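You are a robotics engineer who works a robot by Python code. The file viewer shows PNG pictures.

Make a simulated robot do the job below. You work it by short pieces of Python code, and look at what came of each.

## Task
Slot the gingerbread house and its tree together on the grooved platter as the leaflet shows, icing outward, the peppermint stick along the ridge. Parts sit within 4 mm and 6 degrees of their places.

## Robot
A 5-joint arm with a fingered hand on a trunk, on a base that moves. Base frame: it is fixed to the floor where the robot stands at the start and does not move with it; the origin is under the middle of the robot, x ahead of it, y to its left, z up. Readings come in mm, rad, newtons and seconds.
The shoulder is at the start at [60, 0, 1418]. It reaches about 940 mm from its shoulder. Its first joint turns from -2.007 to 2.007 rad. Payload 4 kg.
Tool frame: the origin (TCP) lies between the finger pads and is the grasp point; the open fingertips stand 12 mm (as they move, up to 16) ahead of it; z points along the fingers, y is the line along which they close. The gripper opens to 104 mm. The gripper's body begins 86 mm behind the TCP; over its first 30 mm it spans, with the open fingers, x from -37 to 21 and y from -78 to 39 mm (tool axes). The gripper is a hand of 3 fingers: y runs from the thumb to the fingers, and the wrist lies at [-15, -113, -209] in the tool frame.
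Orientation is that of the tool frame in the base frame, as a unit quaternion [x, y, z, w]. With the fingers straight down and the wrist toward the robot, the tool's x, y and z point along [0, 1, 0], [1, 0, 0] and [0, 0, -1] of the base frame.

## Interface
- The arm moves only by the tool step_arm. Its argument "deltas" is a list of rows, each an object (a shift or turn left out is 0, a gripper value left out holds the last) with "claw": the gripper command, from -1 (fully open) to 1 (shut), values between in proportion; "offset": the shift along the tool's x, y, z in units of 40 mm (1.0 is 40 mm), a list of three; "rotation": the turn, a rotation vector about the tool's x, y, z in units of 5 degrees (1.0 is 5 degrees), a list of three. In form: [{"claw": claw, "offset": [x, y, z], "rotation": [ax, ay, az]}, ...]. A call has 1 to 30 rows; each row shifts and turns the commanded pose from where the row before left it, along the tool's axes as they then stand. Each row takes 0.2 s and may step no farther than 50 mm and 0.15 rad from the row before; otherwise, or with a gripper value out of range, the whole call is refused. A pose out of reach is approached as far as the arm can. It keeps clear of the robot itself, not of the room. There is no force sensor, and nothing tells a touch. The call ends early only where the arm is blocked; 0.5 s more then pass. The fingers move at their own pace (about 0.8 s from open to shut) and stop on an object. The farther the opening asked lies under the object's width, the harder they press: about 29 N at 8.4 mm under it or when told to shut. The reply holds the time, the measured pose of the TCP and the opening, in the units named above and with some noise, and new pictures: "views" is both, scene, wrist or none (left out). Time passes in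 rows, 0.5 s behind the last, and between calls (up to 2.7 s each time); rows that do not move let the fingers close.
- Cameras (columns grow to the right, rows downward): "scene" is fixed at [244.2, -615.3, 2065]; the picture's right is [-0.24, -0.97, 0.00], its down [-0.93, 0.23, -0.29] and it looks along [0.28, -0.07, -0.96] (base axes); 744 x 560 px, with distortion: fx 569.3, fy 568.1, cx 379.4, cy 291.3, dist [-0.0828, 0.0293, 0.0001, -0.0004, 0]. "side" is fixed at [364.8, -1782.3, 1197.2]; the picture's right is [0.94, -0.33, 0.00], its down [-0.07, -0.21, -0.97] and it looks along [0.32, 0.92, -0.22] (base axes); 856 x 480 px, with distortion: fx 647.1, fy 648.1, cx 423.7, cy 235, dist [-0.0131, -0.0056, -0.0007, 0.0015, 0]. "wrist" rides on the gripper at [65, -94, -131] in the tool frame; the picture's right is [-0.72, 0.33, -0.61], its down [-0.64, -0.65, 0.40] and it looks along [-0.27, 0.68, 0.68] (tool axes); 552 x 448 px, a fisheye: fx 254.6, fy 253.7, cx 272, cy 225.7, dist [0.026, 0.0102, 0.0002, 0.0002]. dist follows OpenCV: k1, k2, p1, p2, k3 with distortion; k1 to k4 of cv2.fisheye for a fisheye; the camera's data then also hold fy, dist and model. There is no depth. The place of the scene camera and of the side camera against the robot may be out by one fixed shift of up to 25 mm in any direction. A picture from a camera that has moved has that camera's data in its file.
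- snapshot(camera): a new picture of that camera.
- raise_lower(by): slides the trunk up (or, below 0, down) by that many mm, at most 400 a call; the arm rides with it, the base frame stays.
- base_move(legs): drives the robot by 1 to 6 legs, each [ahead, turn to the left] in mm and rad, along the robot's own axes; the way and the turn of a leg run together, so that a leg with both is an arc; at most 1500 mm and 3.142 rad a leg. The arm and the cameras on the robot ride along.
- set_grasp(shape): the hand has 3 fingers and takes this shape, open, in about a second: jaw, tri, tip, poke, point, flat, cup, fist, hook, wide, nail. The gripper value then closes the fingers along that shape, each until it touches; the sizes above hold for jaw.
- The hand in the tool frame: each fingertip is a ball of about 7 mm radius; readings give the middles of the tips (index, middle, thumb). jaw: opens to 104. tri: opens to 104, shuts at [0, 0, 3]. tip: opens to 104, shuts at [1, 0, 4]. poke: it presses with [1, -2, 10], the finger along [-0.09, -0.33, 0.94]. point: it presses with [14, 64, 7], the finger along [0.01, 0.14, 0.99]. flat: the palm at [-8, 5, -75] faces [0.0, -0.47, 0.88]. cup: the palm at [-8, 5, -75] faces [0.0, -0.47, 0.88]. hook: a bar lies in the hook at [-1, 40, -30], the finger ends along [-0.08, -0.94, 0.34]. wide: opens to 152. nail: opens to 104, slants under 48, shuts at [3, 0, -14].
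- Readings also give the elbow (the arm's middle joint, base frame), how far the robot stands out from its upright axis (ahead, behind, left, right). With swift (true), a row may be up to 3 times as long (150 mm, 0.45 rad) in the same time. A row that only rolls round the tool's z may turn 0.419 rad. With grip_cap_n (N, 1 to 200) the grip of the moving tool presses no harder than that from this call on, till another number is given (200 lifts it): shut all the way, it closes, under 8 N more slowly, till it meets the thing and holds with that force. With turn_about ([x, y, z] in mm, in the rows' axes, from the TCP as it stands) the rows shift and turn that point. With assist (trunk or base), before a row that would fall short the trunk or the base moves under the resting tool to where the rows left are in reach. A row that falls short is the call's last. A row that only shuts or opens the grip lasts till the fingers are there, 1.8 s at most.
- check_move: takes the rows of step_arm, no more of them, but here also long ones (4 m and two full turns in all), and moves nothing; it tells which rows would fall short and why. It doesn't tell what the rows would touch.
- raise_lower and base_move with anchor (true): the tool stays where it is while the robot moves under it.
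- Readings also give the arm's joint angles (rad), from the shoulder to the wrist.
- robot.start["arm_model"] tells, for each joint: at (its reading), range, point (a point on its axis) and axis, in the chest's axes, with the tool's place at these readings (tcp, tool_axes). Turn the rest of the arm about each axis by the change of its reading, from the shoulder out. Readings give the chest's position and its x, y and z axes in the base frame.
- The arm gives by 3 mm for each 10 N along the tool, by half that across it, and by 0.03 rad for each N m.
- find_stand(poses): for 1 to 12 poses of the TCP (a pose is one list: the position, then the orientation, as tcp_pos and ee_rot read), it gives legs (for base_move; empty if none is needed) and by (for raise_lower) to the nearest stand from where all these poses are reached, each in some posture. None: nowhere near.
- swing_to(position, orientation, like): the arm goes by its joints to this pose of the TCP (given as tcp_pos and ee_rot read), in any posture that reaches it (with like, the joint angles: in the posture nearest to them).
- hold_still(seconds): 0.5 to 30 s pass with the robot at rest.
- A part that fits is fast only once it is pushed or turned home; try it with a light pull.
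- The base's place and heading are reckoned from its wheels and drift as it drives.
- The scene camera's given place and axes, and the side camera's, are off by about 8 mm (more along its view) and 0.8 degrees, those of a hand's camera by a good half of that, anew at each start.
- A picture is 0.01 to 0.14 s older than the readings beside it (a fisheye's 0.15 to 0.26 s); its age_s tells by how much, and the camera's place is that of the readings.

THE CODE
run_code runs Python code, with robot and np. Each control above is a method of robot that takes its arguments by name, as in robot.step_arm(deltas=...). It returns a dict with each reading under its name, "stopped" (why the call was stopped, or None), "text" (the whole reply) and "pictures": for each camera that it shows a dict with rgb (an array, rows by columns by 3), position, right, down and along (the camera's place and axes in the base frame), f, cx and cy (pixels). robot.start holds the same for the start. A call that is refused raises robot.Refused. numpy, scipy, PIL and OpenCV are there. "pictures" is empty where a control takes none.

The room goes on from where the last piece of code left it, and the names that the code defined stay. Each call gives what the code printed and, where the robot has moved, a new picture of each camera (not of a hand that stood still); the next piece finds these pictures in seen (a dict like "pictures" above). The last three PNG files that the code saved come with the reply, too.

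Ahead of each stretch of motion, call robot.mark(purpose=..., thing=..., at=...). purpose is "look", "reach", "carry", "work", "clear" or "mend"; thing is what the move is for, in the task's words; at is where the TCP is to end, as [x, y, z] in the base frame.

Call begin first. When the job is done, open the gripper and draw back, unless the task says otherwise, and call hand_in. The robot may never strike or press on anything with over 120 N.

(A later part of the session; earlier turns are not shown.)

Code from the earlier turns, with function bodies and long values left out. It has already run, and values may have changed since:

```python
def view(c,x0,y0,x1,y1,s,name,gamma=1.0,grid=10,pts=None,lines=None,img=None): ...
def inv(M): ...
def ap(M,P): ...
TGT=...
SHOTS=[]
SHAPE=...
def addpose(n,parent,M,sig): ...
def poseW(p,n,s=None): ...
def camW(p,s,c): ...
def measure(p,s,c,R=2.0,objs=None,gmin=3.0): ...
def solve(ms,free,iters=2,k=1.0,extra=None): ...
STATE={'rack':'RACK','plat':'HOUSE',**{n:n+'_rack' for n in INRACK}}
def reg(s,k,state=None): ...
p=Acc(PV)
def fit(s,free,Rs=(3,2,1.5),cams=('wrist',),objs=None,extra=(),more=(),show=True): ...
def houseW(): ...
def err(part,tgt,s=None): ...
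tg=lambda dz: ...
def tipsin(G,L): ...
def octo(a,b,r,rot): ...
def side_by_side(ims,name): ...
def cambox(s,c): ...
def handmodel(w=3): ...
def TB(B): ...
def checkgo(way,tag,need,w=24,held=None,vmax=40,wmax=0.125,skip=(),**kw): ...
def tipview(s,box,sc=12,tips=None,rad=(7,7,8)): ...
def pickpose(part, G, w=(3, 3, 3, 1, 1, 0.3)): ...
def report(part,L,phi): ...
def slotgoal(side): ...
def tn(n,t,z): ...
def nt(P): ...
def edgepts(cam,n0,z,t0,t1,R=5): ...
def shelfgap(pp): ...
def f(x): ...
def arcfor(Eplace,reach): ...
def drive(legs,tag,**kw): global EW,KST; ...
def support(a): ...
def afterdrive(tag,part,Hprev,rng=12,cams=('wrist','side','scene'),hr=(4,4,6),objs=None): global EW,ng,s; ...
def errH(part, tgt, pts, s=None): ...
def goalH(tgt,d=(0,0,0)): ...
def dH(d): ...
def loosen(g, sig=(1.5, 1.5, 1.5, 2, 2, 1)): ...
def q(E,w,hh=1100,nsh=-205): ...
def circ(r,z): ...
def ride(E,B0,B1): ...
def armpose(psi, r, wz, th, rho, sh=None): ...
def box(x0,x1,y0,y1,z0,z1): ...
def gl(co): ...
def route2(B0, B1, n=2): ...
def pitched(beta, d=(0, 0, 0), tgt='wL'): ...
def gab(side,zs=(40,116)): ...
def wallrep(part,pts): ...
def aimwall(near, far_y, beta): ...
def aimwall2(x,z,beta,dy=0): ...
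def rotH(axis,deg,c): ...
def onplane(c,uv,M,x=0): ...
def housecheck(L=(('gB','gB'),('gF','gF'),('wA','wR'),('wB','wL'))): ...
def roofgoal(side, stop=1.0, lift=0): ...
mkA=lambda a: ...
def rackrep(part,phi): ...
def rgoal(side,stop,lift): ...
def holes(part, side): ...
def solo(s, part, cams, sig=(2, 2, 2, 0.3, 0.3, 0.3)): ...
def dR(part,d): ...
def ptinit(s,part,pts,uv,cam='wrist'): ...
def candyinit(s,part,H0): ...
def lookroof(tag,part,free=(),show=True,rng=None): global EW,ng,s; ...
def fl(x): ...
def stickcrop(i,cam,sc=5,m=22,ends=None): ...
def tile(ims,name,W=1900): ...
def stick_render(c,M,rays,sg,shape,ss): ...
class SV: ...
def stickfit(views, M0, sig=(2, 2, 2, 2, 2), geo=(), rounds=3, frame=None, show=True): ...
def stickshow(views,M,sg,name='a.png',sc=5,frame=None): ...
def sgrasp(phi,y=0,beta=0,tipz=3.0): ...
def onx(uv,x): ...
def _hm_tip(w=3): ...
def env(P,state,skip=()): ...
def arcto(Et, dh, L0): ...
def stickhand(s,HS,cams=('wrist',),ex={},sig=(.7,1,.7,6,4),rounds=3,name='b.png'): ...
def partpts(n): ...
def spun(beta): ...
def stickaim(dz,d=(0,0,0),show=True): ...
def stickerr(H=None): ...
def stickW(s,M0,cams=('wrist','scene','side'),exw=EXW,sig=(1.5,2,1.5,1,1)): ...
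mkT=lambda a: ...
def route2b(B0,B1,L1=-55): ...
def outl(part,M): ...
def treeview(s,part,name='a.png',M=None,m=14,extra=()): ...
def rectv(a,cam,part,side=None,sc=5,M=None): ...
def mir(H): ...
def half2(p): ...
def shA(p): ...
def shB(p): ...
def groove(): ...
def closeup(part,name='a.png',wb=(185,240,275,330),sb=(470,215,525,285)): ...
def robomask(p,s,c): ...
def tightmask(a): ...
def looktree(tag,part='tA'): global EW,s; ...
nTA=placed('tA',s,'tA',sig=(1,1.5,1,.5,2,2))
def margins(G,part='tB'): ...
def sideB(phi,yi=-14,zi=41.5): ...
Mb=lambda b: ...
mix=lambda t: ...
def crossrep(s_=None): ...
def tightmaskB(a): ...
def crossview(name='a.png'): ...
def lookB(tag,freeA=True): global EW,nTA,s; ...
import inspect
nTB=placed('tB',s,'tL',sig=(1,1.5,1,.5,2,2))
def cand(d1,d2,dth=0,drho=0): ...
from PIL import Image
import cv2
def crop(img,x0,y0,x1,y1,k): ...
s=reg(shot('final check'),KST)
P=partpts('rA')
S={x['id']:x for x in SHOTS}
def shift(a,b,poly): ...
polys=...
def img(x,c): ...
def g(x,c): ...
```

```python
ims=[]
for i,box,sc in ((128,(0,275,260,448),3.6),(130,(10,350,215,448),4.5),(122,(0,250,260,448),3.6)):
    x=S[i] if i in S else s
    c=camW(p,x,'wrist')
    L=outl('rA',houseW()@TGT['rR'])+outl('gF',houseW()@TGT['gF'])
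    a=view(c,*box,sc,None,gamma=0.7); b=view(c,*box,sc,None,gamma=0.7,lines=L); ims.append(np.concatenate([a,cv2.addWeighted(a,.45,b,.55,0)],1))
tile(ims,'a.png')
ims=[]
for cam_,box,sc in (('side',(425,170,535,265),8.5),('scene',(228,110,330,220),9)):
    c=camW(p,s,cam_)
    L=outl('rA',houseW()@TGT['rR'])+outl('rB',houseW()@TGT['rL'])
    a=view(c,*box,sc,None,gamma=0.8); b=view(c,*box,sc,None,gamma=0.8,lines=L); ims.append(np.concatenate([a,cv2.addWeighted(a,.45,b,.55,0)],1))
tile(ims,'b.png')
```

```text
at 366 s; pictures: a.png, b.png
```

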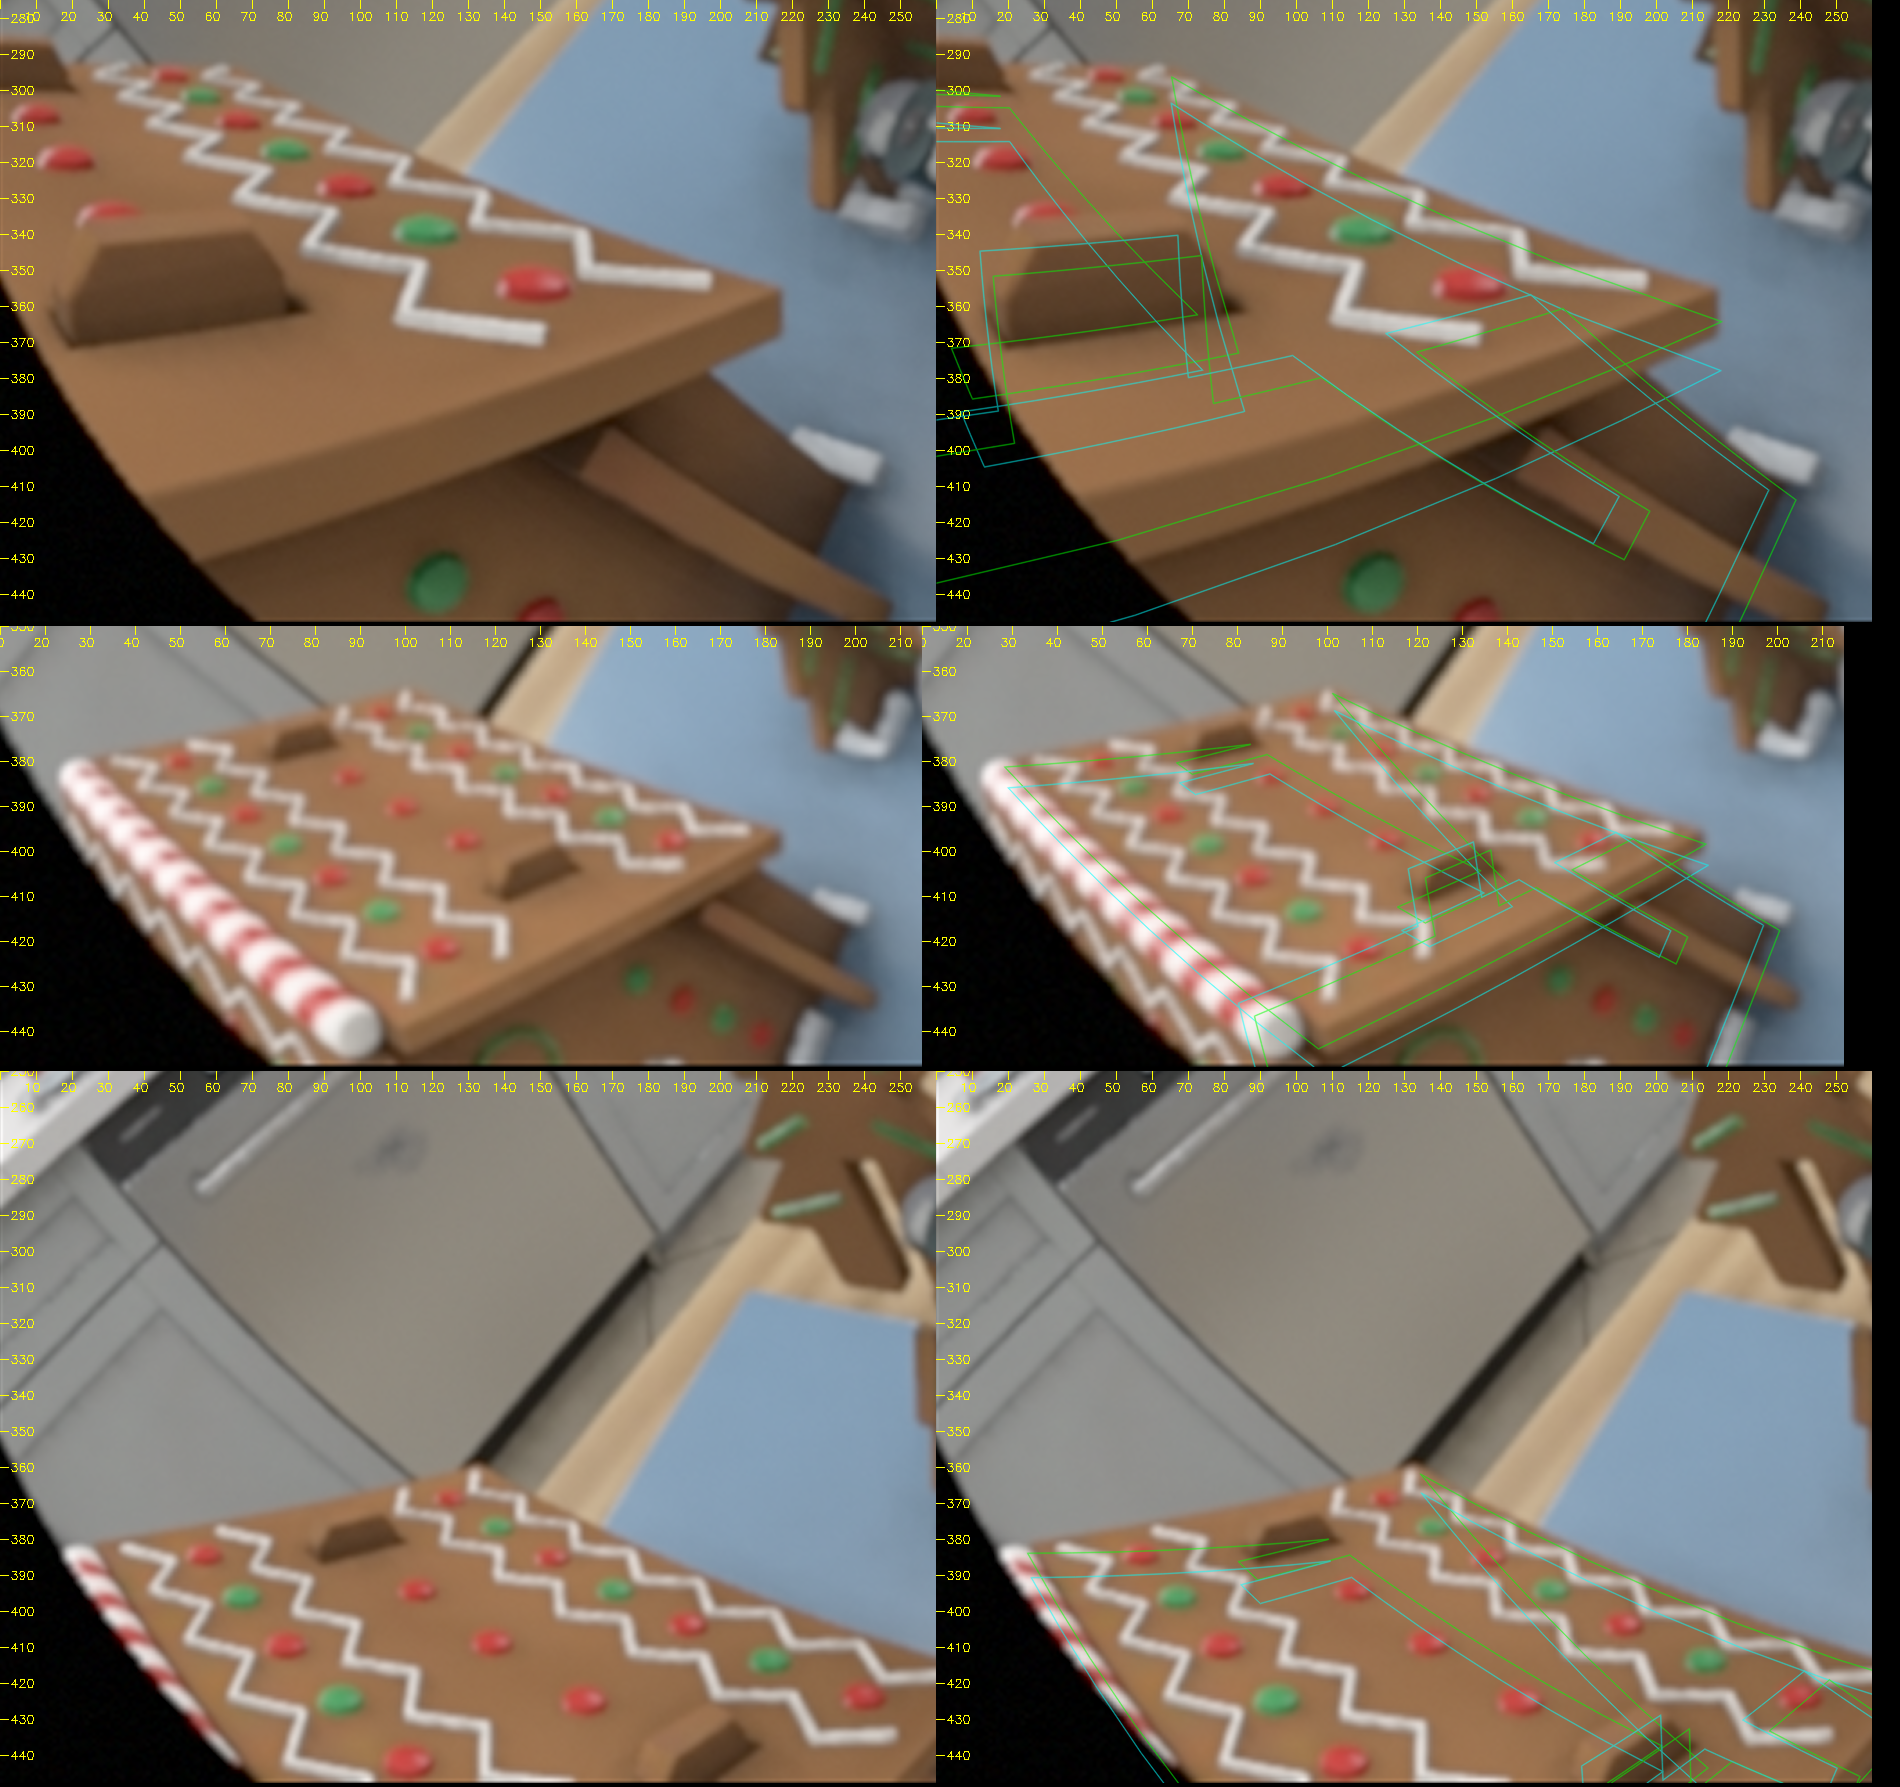

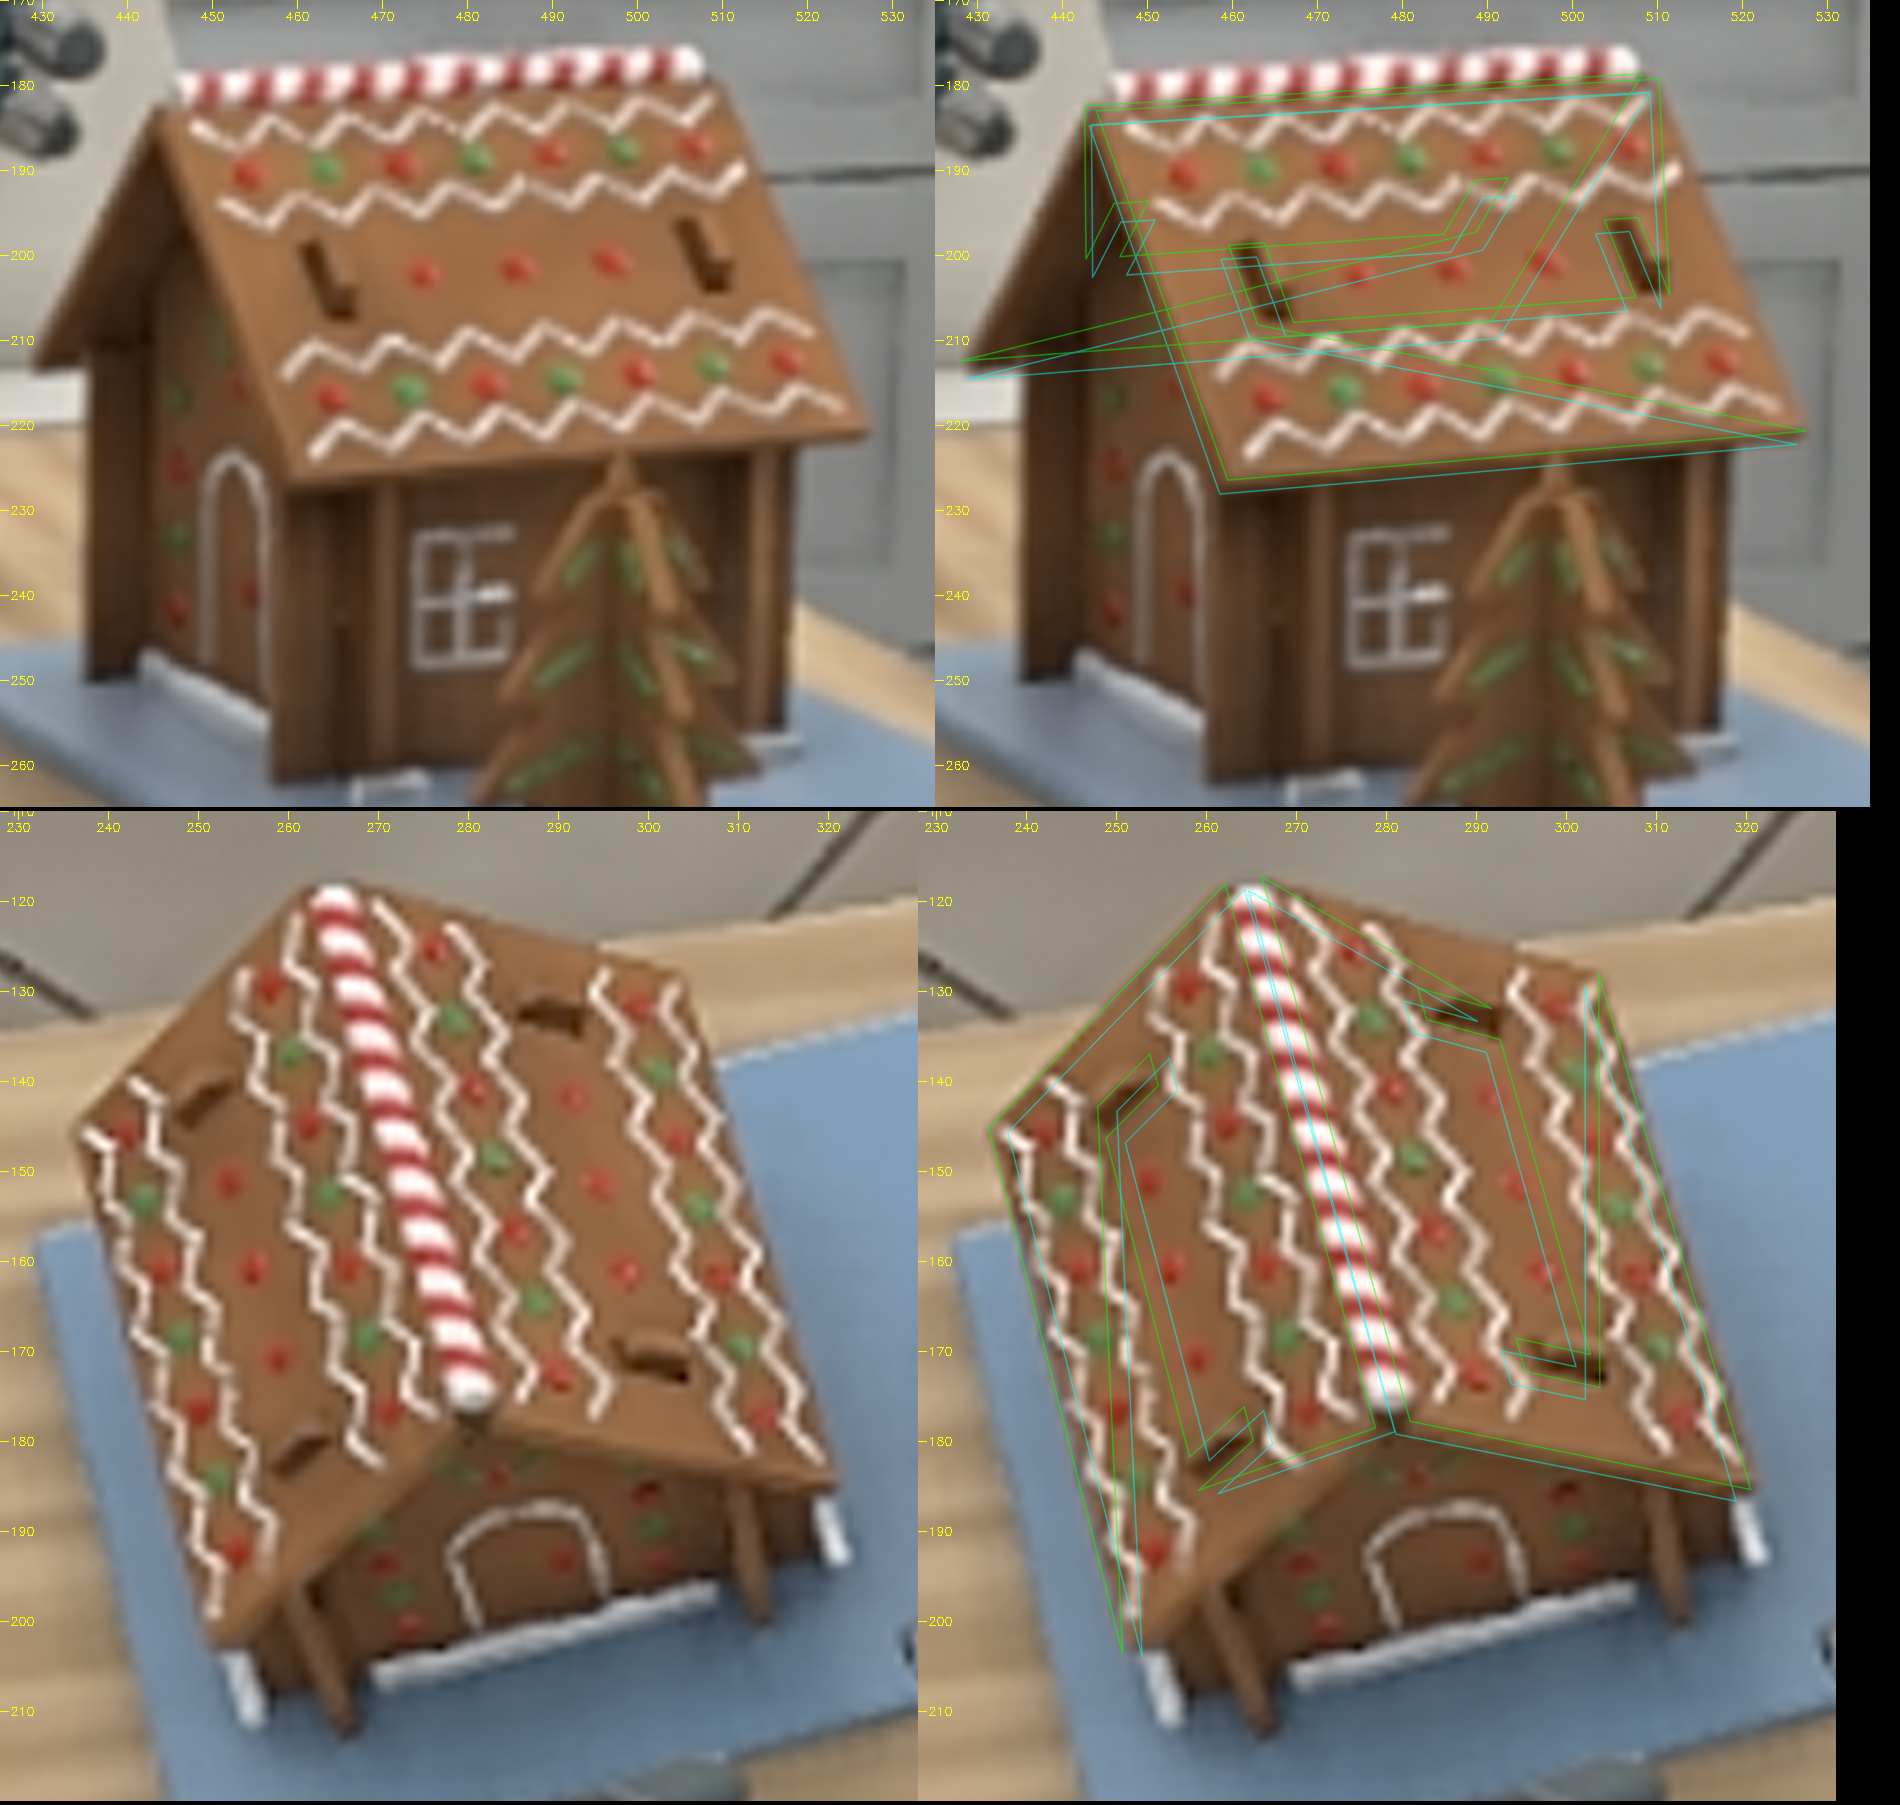

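```python
fr=[]
for a in ('gF','wA','rA','rB','tA','tB'):
    n='%s_ff%d'%(a,s['id']); addpose(n,'HOUSE',inv(houseW())@poseW(p,STATE[a]),(1.5,1.5,1.5,1.5,1.5,1.5)); s['state'][a]=n; fr.append(n)
ms,sd=fit(s,fr,Rs=(2,1.5,1.5),cams=('side','scene'),show=False)
for a,t in (('gF','gF'),('wA','wR'),('rA','rR'),('rB','rL'),('tA','tA'),('tB','tL')):
    P=partpts(a); c=(P.min(0)+P.max(0))/2
    M=poseW(p,s['state'][a],s); G=houseW()@TGT[t]
    print(a,t,err(a,t,s).round(1),'centre off',np.linalg.norm(ap(M,c)-ap(G,c)).round(1))
```

```text
Traceback (most recent call last):
  File "code233", line 5, in <module>
    ms,sd=fit(s,fr,Rs=(2,1.5,1.5),cams=('side','scene'),show=False)
          ~~~^^^^^^^^^^^^^^^^^^^^^^^^^^^^^^^^^^^^^^^^^^^^^^^^^^^^^^
  File "code29", line 10, in fit
    ms=[measure(p,s,c,R,objs) for c in cams]+[measure(p,a,c,min(R,1.5),objs) for a,c in more]; ms=[m for m in ms if m is not None and len(m['t'])]
        ~~~~~~~^^^^^^^^^^^^^^
TypeError: 'tuple' object is not callable
at 366 s; pictures: none, as the robot has not moved
```

```python
import types
def names(co):
    r=set(co.co_names)
    for k in co.co_consts:
        if isinstance(k,types.CodeType): r|=names(k)
    return r
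seen_=set(); todo=['measure']
while todo:
    n=todo.pop()
    if n in seen_ or n not in globals(): continue
    seen_.add(n); v=globals()[n]
    if isinstance(v,types.FunctionType): todo+=list(names(v.__code__))
    elif isinstance(v,tuple): print('tuple',n,v)
import gc
print([ (f.__name__,f.__code__.co_filename) for f in gc.get_objects() if isinstance(f,types.FunctionType) and f.__name__ in('box','crop','shift','img','g')])
import linecache
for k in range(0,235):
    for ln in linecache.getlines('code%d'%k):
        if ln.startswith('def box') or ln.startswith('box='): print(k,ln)
```

```text
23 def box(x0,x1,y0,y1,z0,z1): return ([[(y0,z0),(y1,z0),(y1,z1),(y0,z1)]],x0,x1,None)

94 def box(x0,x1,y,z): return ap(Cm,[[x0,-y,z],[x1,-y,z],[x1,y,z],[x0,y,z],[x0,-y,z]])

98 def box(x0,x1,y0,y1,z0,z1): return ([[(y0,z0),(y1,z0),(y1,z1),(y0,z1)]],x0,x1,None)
at 366 s; pictures: none, as the robot has not moved
```

```python
def box(x0,x1,y0,y1,z0,z1): return ([[(y0,z0),(y1,z0),(y1,z1),(y0,z1)]],x0,x1,None)
ms,sd_=fit(s,fr,Rs=(2,1.5,1.5),cams=('side','scene'),show=False)
for a,t in (('gF','gF'),('wA','wR'),('rA','rR'),('rB','rL'),('tA','tA'),('tB','tL')):
    P=partpts(a); c=(P.min(0)+P.max(0))/2
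    M=poseW(p,s['state'][a],s); G=houseW()@TGT[t]
    print(a,t,err(a,t,s).round(1),'centre off',np.linalg.norm(ap(M,c)-ap(G,c)).round(1))
```

```text
gF gF [ 0.8 -0.5  1.2 -0.6 -0.  -0.6] centre off 1.5
wA wR [-1.5  1.6  1.7 -0.9 -0.5 -1.2] centre off 3.4
rA rR [-5.1  1.  -0.9 -0.7 -0.1  2.1] centre off 5.6
rB rL [ 1.2  1.  -2.4  0.5 -1.9 -0.1] centre off 2.5
tA tA [ 0.8 -0.2  1.7  0.2 -0.3 -0.7] centre off 1.8
tB tL [ 1.3  0.4  1.6 -0.3 -1.2  1. ] centre off 1.7
at 366 s; pictures: none, as the robot has not moved
```

```python
for a,n in (('gF','gF_q87'),('wA','wA_q64'),('rA','rA_p75'),('rB','rB_p87'),('tA',nTA),('tB',nTB)):
    STATE[a]=n; s['state'][a]=n
ids=[74,75,86,87,96,97,99,100,105,107,114,121,123,125,128,130]
ims=[]
for i in ids:
    im=np.ascontiguousarray(S[i]['wrist'].img.astype(np.uint8)).copy(); cv2.putText(im,str(i),(5,25),0,0.9,(255,255,0),2); ims.append(im)
Image.fromarray(np.concatenate([np.concatenate(ims[k:k+4],1) for k in range(0,16,4)],0)).save('a.png')
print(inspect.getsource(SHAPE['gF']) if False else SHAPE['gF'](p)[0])
print(SHAPE['rA'](p)[0])
```

```text
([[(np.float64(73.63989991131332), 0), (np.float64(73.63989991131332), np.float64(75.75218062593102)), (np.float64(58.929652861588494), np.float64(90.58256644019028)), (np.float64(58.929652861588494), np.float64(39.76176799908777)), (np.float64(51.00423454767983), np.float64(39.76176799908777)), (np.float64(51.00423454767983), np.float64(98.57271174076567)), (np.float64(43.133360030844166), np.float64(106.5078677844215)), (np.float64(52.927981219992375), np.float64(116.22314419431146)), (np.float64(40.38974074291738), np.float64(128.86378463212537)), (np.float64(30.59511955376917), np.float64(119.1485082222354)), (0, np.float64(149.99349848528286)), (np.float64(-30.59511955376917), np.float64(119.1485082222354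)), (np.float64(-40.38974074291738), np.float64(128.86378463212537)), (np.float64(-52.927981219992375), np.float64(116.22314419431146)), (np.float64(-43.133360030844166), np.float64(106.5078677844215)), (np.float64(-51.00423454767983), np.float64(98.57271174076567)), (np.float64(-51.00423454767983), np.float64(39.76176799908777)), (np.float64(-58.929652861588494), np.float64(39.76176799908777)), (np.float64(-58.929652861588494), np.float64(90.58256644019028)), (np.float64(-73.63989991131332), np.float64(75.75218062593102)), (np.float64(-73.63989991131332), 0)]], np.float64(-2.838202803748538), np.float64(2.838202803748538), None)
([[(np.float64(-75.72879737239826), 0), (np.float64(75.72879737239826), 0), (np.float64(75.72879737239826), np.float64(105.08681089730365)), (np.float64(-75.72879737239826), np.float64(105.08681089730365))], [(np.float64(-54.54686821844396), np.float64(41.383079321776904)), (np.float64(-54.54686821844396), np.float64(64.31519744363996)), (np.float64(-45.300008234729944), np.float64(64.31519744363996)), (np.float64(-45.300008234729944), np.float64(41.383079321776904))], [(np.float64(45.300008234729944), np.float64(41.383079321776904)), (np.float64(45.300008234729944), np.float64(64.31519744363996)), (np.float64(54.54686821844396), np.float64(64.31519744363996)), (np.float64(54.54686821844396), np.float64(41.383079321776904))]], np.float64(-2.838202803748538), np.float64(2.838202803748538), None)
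at 366 s; pictures: none, as the robot has not moved
```

View /workdir/runs/start0/a.png

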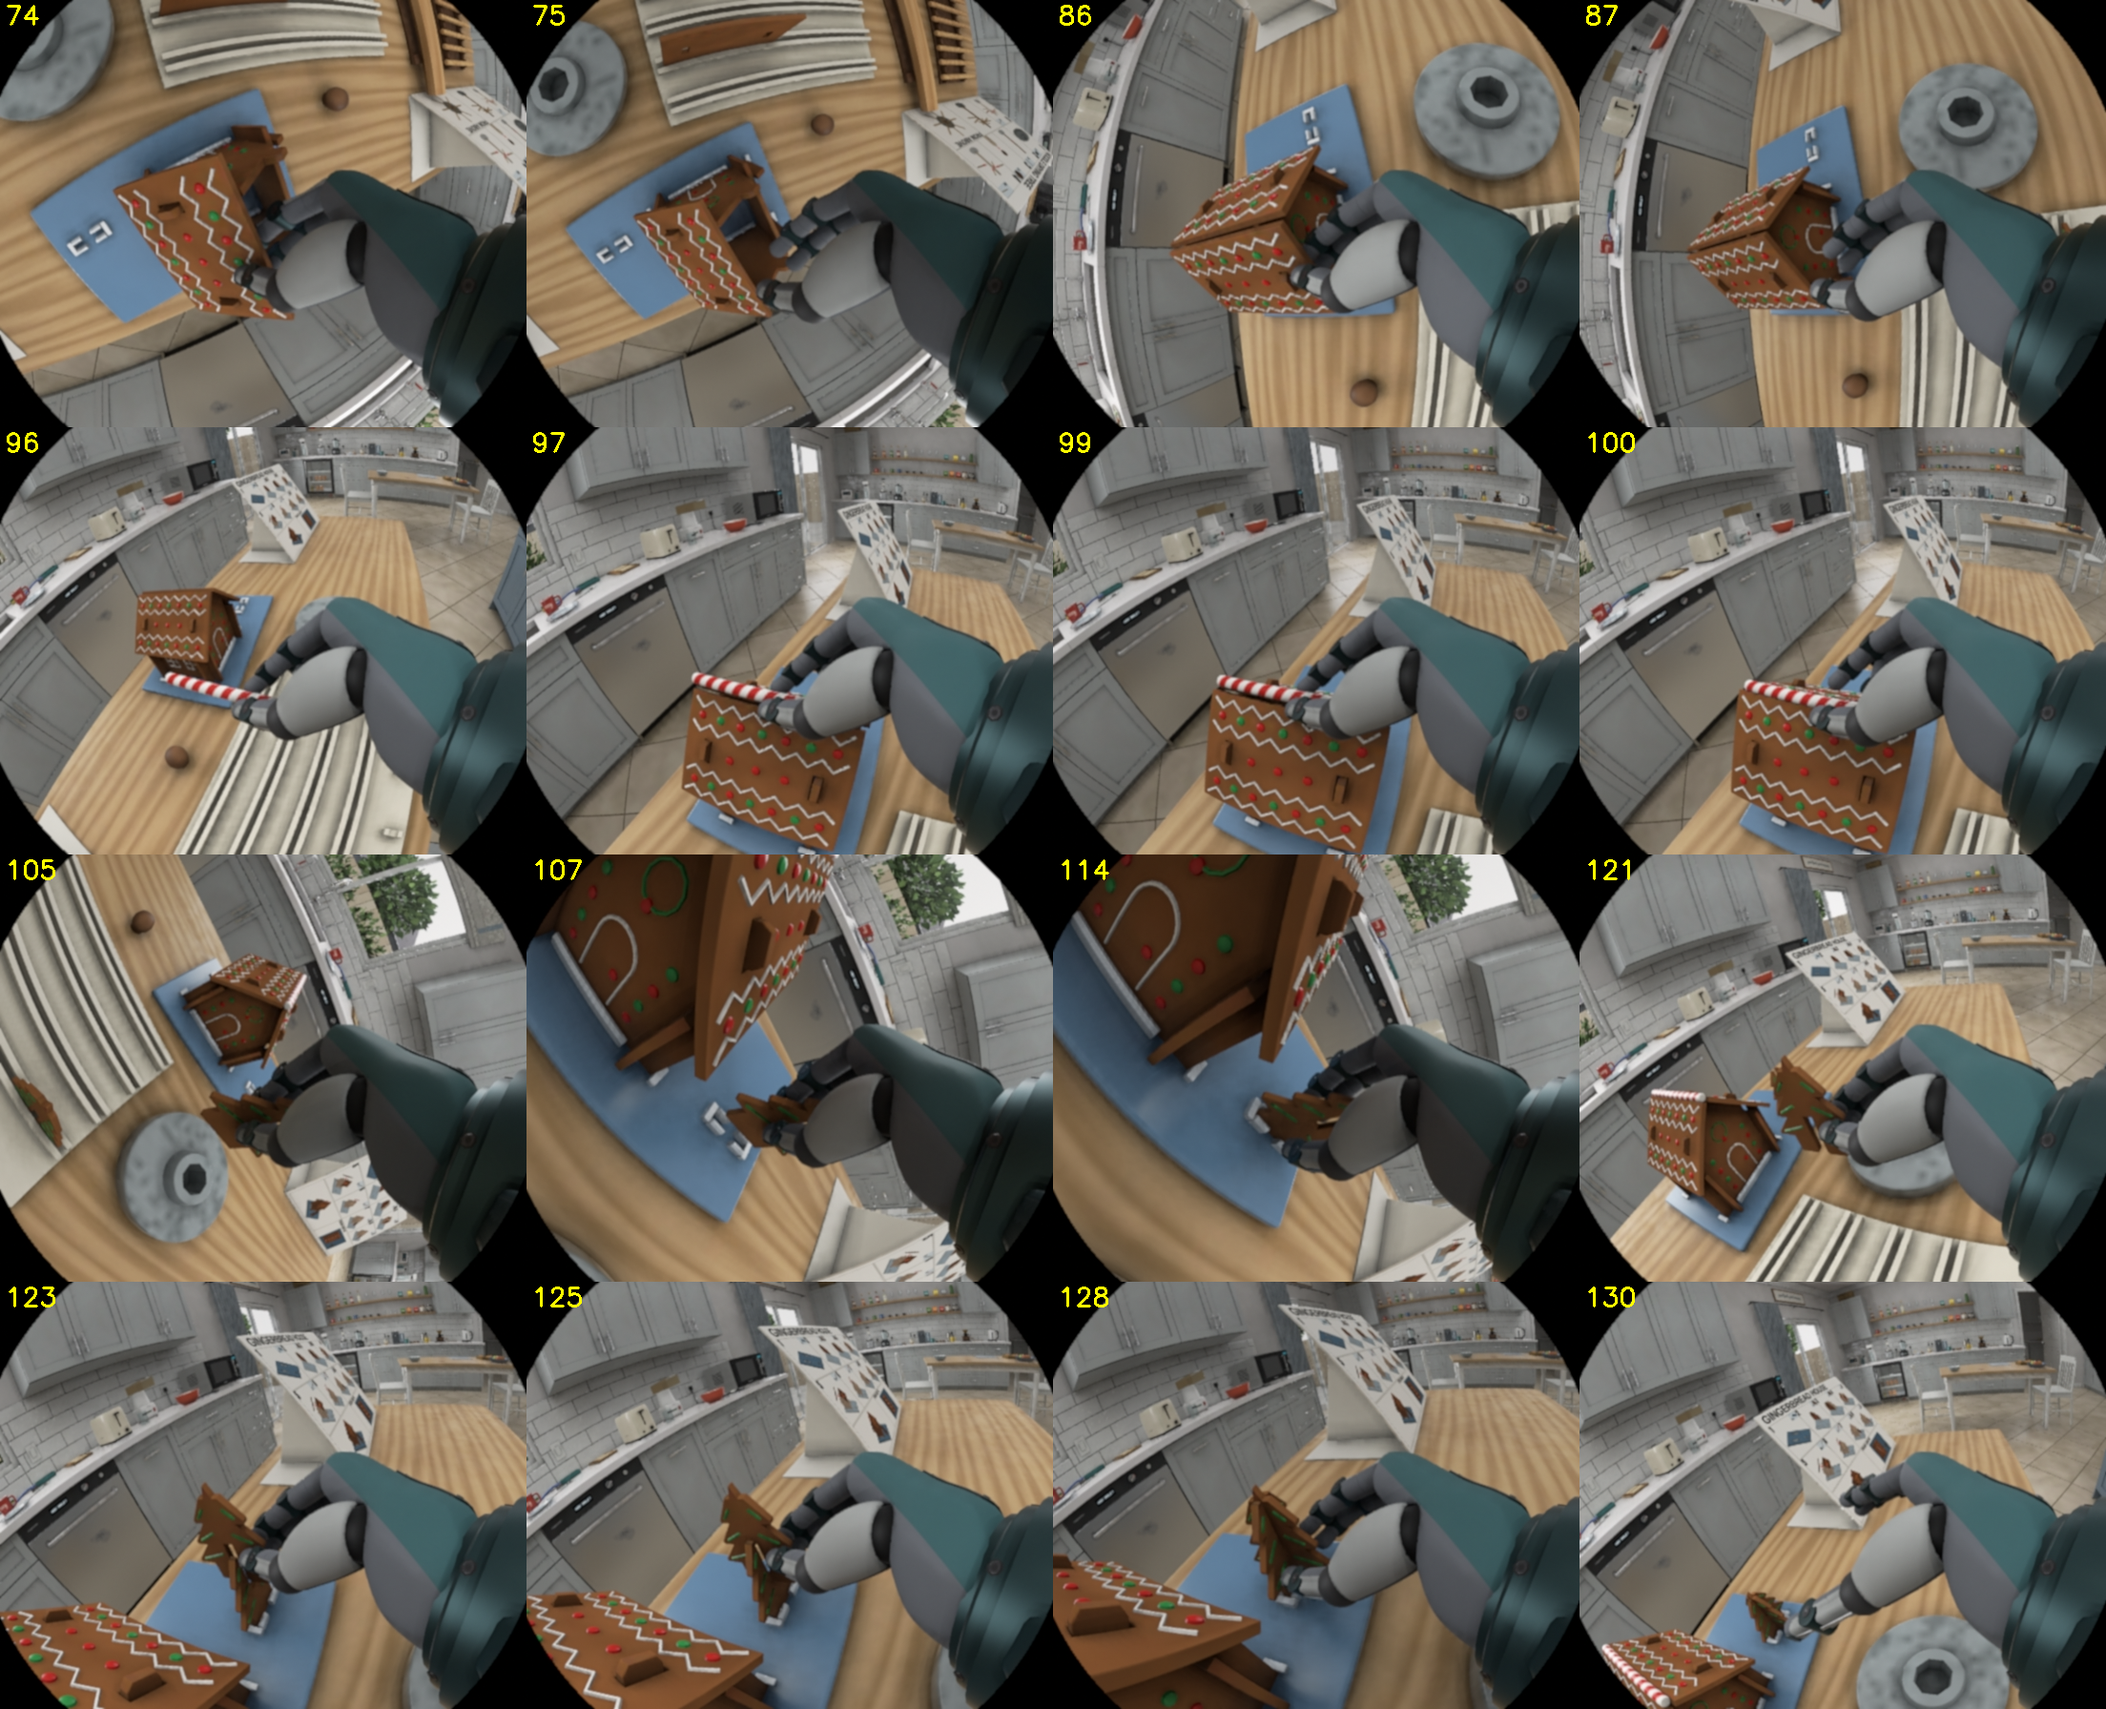

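```python
ims=[]
for i,bx,sc in ((114,(195,0,345,230),4),(107,(160,0,330,240),4)):
    x=S[i]; c=camW(p,x,'wrist')
    L=outl('rA',poseW(p,'rA_p75'))+outl('gF',poseW(p,'gF_q87'))
    a=view(c,*bx,sc,None,gamma=0.55); b=view(c,*bx,sc,None,gamma=0.55,lines=L); ims.append(np.concatenate([a,cv2.addWeighted(a,.45,b,.55,0)],1))
tile(ims,'a.png')
ims=[]
for i,bx,sc in ((105,(185,95,330,235),6.4),(121,(65,240,215,390),6.2)):
    x=S[i]; c=camW(p,x,'wrist')
    L=outl('rA',houseW()@TGT['rR'])+outl('rB',houseW()@TGT['rL'])+outl('gF',houseW()@TGT['gF'])
    a=view(c,*bx,sc,None,gamma=0.55); b=view(c,*bx,sc,None,gamma=0.55,lines=L); ims.append(np.concatenate([a,cv2.addWeighted(a,.45,b,.55,0)],1))
tile(ims,'b.png')
```

```text
at 366 s; pictures: a.png, b.png
```

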